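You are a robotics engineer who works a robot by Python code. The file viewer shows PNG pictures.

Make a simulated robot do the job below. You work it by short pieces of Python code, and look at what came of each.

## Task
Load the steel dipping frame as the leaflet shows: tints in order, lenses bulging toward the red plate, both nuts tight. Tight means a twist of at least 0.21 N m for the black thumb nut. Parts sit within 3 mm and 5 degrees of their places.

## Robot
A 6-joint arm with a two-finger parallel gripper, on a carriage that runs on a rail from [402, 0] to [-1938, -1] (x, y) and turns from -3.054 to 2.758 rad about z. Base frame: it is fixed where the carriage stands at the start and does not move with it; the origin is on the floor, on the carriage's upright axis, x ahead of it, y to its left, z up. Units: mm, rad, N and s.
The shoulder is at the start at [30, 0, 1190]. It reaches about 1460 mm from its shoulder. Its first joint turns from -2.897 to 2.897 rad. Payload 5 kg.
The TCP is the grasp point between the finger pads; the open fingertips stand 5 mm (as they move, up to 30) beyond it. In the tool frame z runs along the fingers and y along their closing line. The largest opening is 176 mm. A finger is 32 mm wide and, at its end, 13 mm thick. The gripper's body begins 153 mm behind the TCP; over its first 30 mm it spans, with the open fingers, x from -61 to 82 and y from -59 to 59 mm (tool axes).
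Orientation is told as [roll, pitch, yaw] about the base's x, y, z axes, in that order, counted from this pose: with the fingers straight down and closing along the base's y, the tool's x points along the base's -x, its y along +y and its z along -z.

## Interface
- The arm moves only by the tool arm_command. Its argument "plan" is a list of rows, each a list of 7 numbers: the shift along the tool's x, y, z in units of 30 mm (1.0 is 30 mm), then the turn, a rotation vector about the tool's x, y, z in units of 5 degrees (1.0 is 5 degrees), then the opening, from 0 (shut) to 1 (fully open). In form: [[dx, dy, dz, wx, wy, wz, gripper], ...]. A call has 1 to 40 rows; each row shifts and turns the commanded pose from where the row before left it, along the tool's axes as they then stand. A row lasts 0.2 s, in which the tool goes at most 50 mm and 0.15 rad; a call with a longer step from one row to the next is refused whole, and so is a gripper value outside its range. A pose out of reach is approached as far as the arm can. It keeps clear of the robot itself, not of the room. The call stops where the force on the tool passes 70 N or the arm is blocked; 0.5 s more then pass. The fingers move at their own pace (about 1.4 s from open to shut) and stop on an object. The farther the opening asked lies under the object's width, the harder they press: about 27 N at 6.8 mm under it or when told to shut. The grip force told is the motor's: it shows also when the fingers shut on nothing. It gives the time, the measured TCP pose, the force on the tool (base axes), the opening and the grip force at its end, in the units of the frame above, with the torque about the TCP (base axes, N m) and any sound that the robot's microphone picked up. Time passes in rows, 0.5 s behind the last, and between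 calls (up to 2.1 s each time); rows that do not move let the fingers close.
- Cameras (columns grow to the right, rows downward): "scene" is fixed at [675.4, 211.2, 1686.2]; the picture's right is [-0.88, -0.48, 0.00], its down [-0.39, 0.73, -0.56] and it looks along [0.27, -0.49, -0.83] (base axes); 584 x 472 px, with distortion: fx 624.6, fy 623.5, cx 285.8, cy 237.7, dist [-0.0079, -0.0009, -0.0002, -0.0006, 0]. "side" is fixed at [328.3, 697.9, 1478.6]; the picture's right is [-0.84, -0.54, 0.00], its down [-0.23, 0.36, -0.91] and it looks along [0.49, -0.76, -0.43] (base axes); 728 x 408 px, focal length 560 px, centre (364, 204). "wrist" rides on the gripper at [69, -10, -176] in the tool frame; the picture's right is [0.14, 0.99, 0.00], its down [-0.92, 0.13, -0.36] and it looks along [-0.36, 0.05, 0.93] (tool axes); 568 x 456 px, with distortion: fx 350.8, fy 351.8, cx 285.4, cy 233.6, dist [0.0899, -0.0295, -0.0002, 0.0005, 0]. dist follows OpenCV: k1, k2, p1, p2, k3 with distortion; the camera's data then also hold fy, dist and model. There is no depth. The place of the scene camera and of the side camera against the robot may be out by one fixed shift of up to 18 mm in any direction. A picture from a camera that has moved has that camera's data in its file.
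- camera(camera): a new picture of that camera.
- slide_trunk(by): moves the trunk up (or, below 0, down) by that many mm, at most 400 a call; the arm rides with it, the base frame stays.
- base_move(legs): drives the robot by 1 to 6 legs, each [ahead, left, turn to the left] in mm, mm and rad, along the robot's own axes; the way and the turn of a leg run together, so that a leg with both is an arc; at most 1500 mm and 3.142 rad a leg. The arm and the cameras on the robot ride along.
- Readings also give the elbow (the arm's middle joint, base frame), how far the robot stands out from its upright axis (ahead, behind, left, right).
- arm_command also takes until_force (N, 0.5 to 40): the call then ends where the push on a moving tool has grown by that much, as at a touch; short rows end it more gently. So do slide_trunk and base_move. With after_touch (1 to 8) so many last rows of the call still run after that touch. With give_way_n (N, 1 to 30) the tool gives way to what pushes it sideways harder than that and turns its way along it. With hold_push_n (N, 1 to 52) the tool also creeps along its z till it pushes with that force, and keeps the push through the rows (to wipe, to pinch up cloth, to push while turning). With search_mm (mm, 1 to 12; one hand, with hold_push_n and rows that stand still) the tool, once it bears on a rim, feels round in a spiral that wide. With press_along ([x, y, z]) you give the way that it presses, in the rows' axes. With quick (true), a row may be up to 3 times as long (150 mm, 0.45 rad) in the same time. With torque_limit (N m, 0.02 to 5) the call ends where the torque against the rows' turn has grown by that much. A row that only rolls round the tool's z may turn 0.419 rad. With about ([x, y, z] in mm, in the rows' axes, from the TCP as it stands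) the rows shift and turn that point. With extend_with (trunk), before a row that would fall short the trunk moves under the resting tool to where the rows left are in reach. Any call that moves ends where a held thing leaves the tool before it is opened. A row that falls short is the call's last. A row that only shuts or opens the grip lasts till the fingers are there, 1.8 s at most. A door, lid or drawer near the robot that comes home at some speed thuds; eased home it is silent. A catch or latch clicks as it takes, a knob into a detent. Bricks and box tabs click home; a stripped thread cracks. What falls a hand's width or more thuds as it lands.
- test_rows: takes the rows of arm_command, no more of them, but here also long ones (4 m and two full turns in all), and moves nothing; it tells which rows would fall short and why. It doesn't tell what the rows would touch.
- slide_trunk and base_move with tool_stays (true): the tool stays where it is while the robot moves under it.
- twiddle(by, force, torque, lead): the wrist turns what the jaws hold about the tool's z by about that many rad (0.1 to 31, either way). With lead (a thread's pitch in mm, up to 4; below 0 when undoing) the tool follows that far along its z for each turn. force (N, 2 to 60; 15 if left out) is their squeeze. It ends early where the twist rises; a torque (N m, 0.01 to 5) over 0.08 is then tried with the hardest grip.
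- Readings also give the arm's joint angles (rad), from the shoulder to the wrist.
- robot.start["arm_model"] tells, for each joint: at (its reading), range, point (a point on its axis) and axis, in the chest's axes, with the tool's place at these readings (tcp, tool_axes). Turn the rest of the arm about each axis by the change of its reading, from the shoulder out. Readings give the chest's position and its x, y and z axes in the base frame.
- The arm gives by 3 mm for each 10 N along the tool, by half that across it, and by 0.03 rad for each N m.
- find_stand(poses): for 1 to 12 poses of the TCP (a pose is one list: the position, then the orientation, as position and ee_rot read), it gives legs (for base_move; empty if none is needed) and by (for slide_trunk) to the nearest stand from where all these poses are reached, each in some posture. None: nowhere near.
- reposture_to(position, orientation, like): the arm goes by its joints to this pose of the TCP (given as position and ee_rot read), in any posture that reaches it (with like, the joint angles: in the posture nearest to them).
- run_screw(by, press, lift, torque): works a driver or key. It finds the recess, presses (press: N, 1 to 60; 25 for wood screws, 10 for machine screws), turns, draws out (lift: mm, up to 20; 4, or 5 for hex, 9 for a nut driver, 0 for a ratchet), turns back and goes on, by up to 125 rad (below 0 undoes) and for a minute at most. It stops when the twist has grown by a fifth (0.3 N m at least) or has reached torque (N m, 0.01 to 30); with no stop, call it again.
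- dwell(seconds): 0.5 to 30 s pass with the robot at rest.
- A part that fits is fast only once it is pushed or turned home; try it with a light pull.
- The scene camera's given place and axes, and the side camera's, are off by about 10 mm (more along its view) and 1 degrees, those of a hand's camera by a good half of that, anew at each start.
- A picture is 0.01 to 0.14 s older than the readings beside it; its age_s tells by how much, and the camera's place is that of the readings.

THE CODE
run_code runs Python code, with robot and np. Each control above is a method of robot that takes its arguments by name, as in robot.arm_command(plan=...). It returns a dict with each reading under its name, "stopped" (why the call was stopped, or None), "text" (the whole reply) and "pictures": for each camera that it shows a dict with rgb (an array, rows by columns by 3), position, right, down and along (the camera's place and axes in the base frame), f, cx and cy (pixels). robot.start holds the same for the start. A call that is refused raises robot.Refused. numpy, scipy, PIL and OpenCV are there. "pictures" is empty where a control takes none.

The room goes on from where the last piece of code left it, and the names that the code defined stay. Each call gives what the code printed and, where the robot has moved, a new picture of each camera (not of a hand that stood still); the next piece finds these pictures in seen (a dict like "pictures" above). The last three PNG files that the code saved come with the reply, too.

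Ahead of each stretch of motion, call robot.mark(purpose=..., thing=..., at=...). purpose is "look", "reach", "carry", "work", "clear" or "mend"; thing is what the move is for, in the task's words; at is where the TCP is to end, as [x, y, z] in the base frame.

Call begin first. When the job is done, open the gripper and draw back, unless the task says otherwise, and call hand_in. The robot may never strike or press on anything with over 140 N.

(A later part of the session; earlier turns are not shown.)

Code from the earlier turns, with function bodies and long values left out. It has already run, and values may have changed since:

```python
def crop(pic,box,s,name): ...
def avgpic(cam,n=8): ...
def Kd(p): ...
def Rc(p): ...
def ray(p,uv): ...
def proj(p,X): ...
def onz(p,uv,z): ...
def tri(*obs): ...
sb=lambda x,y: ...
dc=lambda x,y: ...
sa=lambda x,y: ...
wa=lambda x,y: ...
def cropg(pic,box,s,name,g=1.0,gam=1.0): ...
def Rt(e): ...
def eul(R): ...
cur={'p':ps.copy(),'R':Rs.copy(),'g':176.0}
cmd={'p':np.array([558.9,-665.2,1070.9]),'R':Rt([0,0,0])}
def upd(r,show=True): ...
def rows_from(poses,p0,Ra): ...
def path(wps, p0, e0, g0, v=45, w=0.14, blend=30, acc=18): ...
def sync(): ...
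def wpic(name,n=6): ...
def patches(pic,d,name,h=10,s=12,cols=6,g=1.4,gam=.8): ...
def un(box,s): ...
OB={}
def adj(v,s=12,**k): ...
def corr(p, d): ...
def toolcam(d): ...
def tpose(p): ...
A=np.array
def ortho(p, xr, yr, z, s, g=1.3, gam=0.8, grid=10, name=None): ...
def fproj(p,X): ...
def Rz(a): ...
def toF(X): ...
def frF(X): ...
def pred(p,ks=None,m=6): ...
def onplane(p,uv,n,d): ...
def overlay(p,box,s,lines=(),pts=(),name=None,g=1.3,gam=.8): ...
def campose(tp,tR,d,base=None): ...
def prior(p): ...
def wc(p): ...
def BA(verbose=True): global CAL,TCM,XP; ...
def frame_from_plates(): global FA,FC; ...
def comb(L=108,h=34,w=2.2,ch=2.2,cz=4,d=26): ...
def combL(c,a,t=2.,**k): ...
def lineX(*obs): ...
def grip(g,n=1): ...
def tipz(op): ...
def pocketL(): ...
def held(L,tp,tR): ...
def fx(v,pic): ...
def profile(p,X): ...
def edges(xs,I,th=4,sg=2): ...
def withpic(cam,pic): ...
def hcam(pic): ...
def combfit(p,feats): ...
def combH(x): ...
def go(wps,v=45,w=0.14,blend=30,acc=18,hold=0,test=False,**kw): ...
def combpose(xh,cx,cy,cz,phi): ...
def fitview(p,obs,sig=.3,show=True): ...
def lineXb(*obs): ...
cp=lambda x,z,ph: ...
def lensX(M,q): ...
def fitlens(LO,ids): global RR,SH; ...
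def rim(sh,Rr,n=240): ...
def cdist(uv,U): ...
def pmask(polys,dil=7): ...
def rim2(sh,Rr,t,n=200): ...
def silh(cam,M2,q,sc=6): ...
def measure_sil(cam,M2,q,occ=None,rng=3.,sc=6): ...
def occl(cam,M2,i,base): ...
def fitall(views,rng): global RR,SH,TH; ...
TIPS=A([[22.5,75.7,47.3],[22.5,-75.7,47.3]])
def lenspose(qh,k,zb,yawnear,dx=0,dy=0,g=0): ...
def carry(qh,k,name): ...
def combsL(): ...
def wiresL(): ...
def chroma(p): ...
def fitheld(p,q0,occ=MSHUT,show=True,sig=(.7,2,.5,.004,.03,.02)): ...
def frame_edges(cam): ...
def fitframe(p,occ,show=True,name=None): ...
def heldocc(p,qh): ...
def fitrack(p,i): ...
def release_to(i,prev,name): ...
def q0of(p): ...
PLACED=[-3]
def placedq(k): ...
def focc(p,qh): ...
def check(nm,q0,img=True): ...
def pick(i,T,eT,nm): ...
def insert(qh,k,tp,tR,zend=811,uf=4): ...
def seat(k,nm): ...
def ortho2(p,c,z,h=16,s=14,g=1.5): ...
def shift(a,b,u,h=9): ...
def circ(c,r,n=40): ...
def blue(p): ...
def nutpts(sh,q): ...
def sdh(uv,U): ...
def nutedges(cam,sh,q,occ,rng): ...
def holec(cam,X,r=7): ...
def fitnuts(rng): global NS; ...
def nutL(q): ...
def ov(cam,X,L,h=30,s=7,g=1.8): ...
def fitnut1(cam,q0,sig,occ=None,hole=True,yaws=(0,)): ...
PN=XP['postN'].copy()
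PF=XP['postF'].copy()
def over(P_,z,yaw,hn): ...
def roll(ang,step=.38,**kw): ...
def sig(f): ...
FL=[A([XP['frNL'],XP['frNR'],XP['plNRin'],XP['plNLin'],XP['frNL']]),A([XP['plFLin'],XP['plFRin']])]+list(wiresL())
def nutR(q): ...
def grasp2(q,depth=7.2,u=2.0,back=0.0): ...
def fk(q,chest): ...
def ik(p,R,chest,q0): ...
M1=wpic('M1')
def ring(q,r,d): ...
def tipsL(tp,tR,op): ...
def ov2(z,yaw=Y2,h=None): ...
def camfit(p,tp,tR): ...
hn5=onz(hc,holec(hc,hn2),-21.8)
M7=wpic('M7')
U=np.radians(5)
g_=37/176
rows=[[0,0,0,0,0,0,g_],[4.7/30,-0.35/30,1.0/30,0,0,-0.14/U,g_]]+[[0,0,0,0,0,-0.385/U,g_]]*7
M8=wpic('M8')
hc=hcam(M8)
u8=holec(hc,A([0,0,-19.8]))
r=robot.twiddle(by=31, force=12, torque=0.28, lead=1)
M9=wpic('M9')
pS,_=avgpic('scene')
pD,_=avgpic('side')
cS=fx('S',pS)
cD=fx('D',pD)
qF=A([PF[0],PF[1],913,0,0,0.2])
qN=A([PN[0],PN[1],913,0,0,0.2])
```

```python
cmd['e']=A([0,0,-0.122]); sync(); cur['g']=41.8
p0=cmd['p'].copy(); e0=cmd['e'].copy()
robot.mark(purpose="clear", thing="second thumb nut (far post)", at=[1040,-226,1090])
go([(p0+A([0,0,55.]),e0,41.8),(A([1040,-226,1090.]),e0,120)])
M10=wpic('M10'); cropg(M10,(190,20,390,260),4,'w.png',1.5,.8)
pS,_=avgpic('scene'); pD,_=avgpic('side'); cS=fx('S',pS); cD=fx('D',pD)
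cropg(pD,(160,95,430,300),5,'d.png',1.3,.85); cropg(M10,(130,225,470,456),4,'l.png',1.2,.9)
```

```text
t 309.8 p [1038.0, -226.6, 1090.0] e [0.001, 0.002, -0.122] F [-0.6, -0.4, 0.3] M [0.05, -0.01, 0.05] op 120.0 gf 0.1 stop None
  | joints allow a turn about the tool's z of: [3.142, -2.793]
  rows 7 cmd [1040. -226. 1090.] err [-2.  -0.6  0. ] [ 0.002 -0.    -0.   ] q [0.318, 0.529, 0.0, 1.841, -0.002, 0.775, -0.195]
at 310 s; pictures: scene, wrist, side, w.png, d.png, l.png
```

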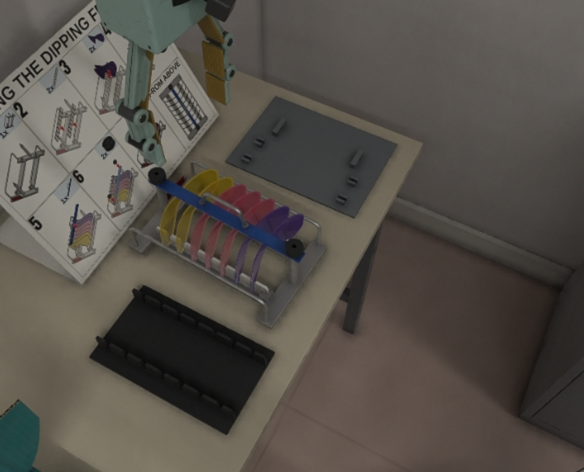

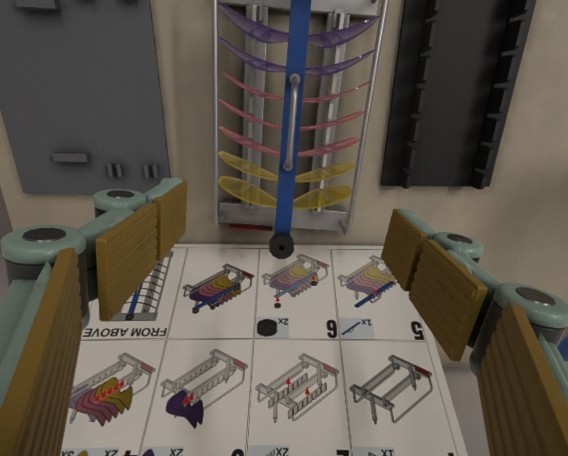

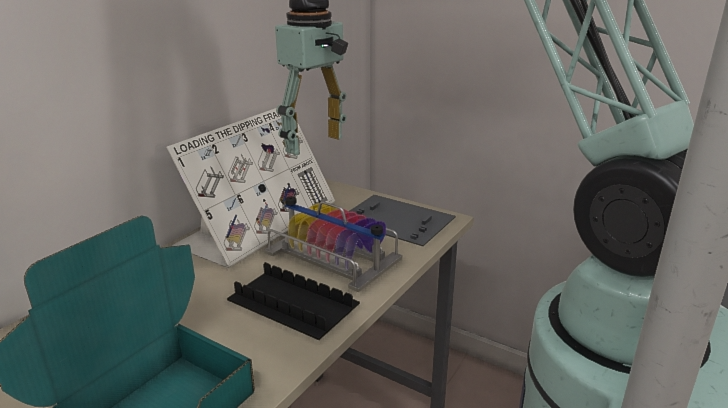

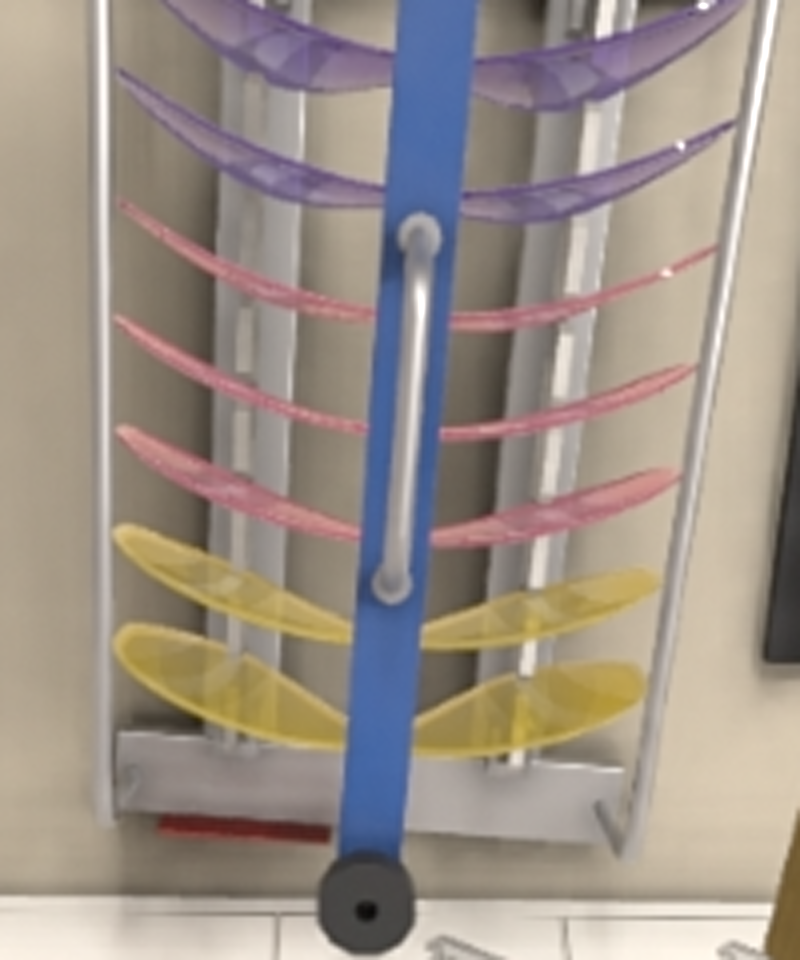

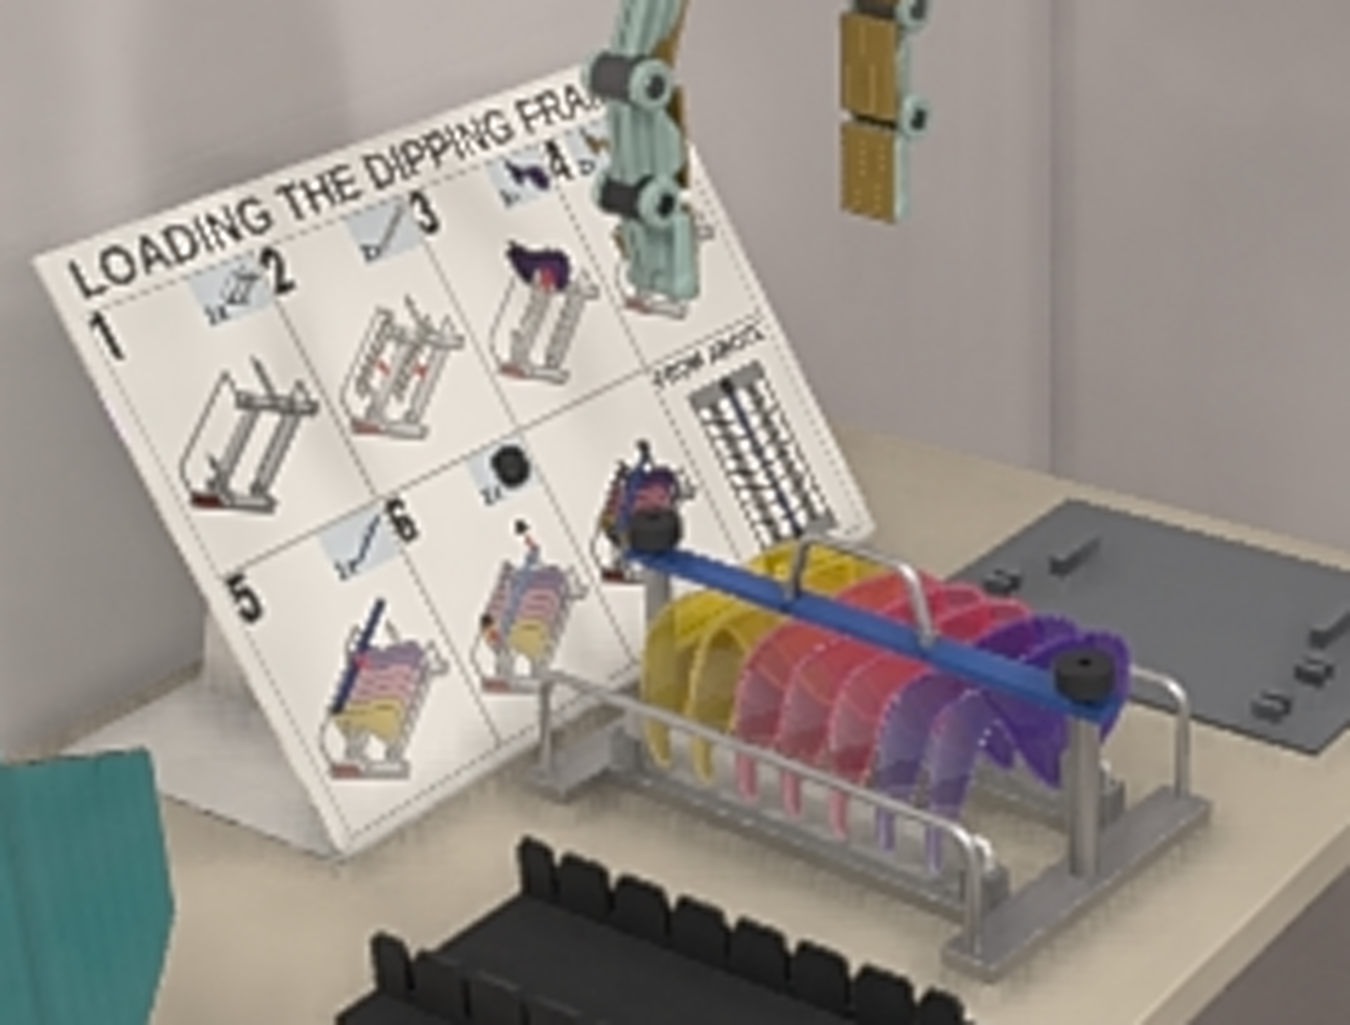

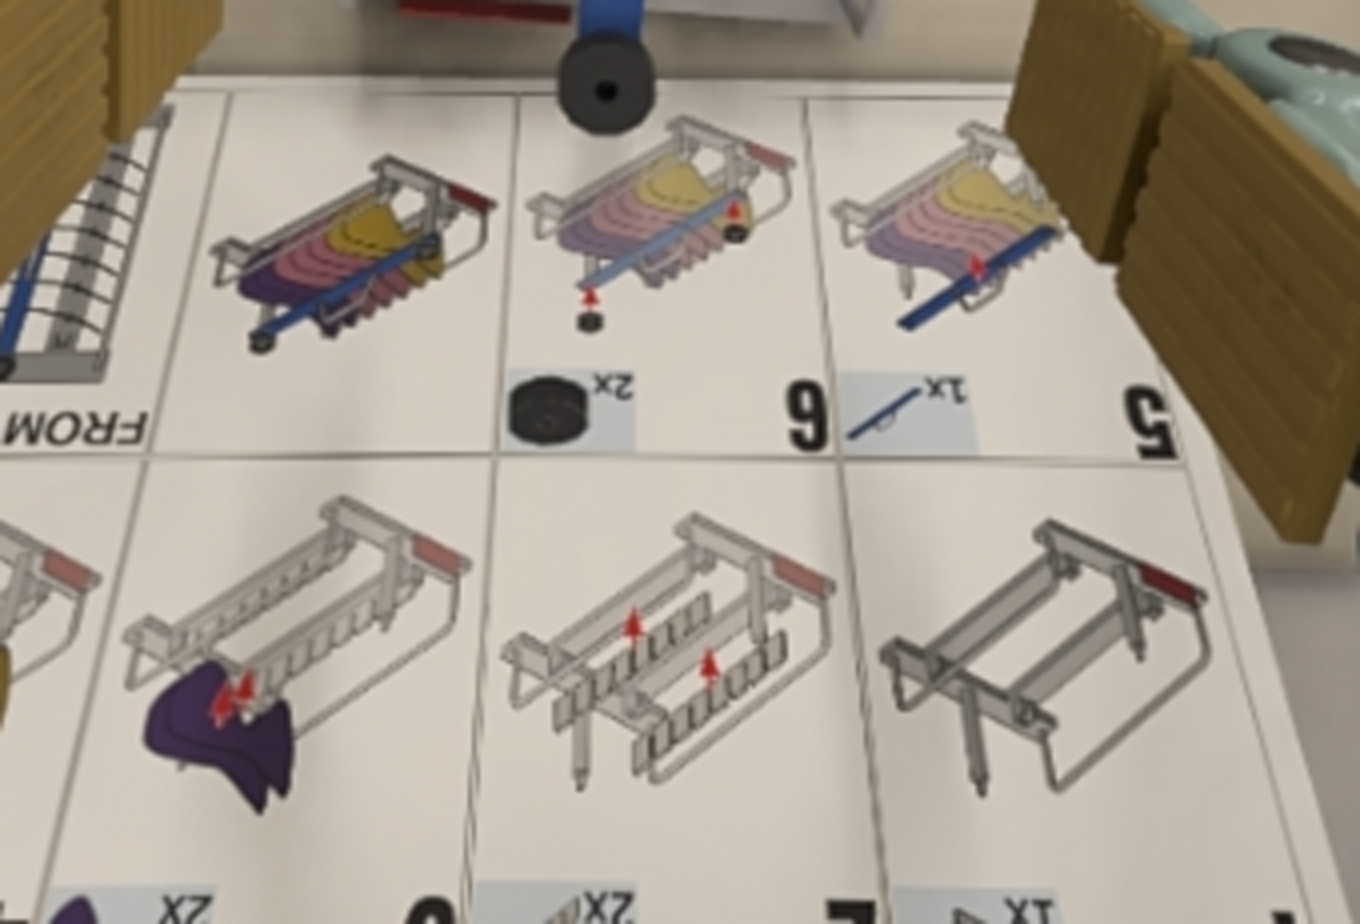

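```python
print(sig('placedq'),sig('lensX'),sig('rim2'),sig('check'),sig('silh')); print(PLACED); print(TIPS)
c10=wc(M10)
tipsLpx=[(118,70),(118,200),(114,315),(116,428),(113,533),(114,645)]
tipsRpx=[(738,122),(720,246),(698,368),(680,475),(663,580),(648,684)]
zt_=872
for a_,b_ in zip(tipsLpx,tipsRpx):
    Pa=toF(onz(c10,(190+a_[0]/4-.5,20+a_[1]/4-.5),zt_)); Pb=toF(onz(c10,(190+b_[0]/4-.5,20+b_[1]/4-.5),zt_))
    print(np.round((Pa+Pb)/2,1),'yaw deg',round(np.degrees(np.arctan2(Pb[0]-Pa[0],Pb[1]-Pa[1])),1))
for a_ in ((102,315),(714,368)): print('wire',toF(onz(c10,(190+a_[0]/4-.5,20+a_[1]/4-.5),867)))
XF=A([PF[0],PF[1],913]); print('far nut',tri((c10,holec(c10,XF,r=5)),(cS,holec(cS,XF,r=3))))
XN=A([PN[0],PN[1],913]); print('near nut',tri((wc(M1),holec(wc(M1),XN,r=6)),(cS,holec(cS,XN,r=3))))
```

```text
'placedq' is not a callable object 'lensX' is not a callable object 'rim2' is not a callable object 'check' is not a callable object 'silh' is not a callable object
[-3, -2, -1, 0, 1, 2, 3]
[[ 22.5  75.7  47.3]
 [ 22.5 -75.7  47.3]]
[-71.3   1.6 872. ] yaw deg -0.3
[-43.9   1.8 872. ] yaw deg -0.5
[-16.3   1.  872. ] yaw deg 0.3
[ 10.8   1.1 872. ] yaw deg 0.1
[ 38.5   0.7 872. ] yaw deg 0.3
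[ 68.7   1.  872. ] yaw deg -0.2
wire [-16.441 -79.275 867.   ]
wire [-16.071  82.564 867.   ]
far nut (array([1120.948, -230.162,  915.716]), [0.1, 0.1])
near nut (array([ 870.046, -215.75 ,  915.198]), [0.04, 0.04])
at 310 s; pictures: none, as the robot has not moved
```

Request:
hand_in()

```text
Handed in.
```

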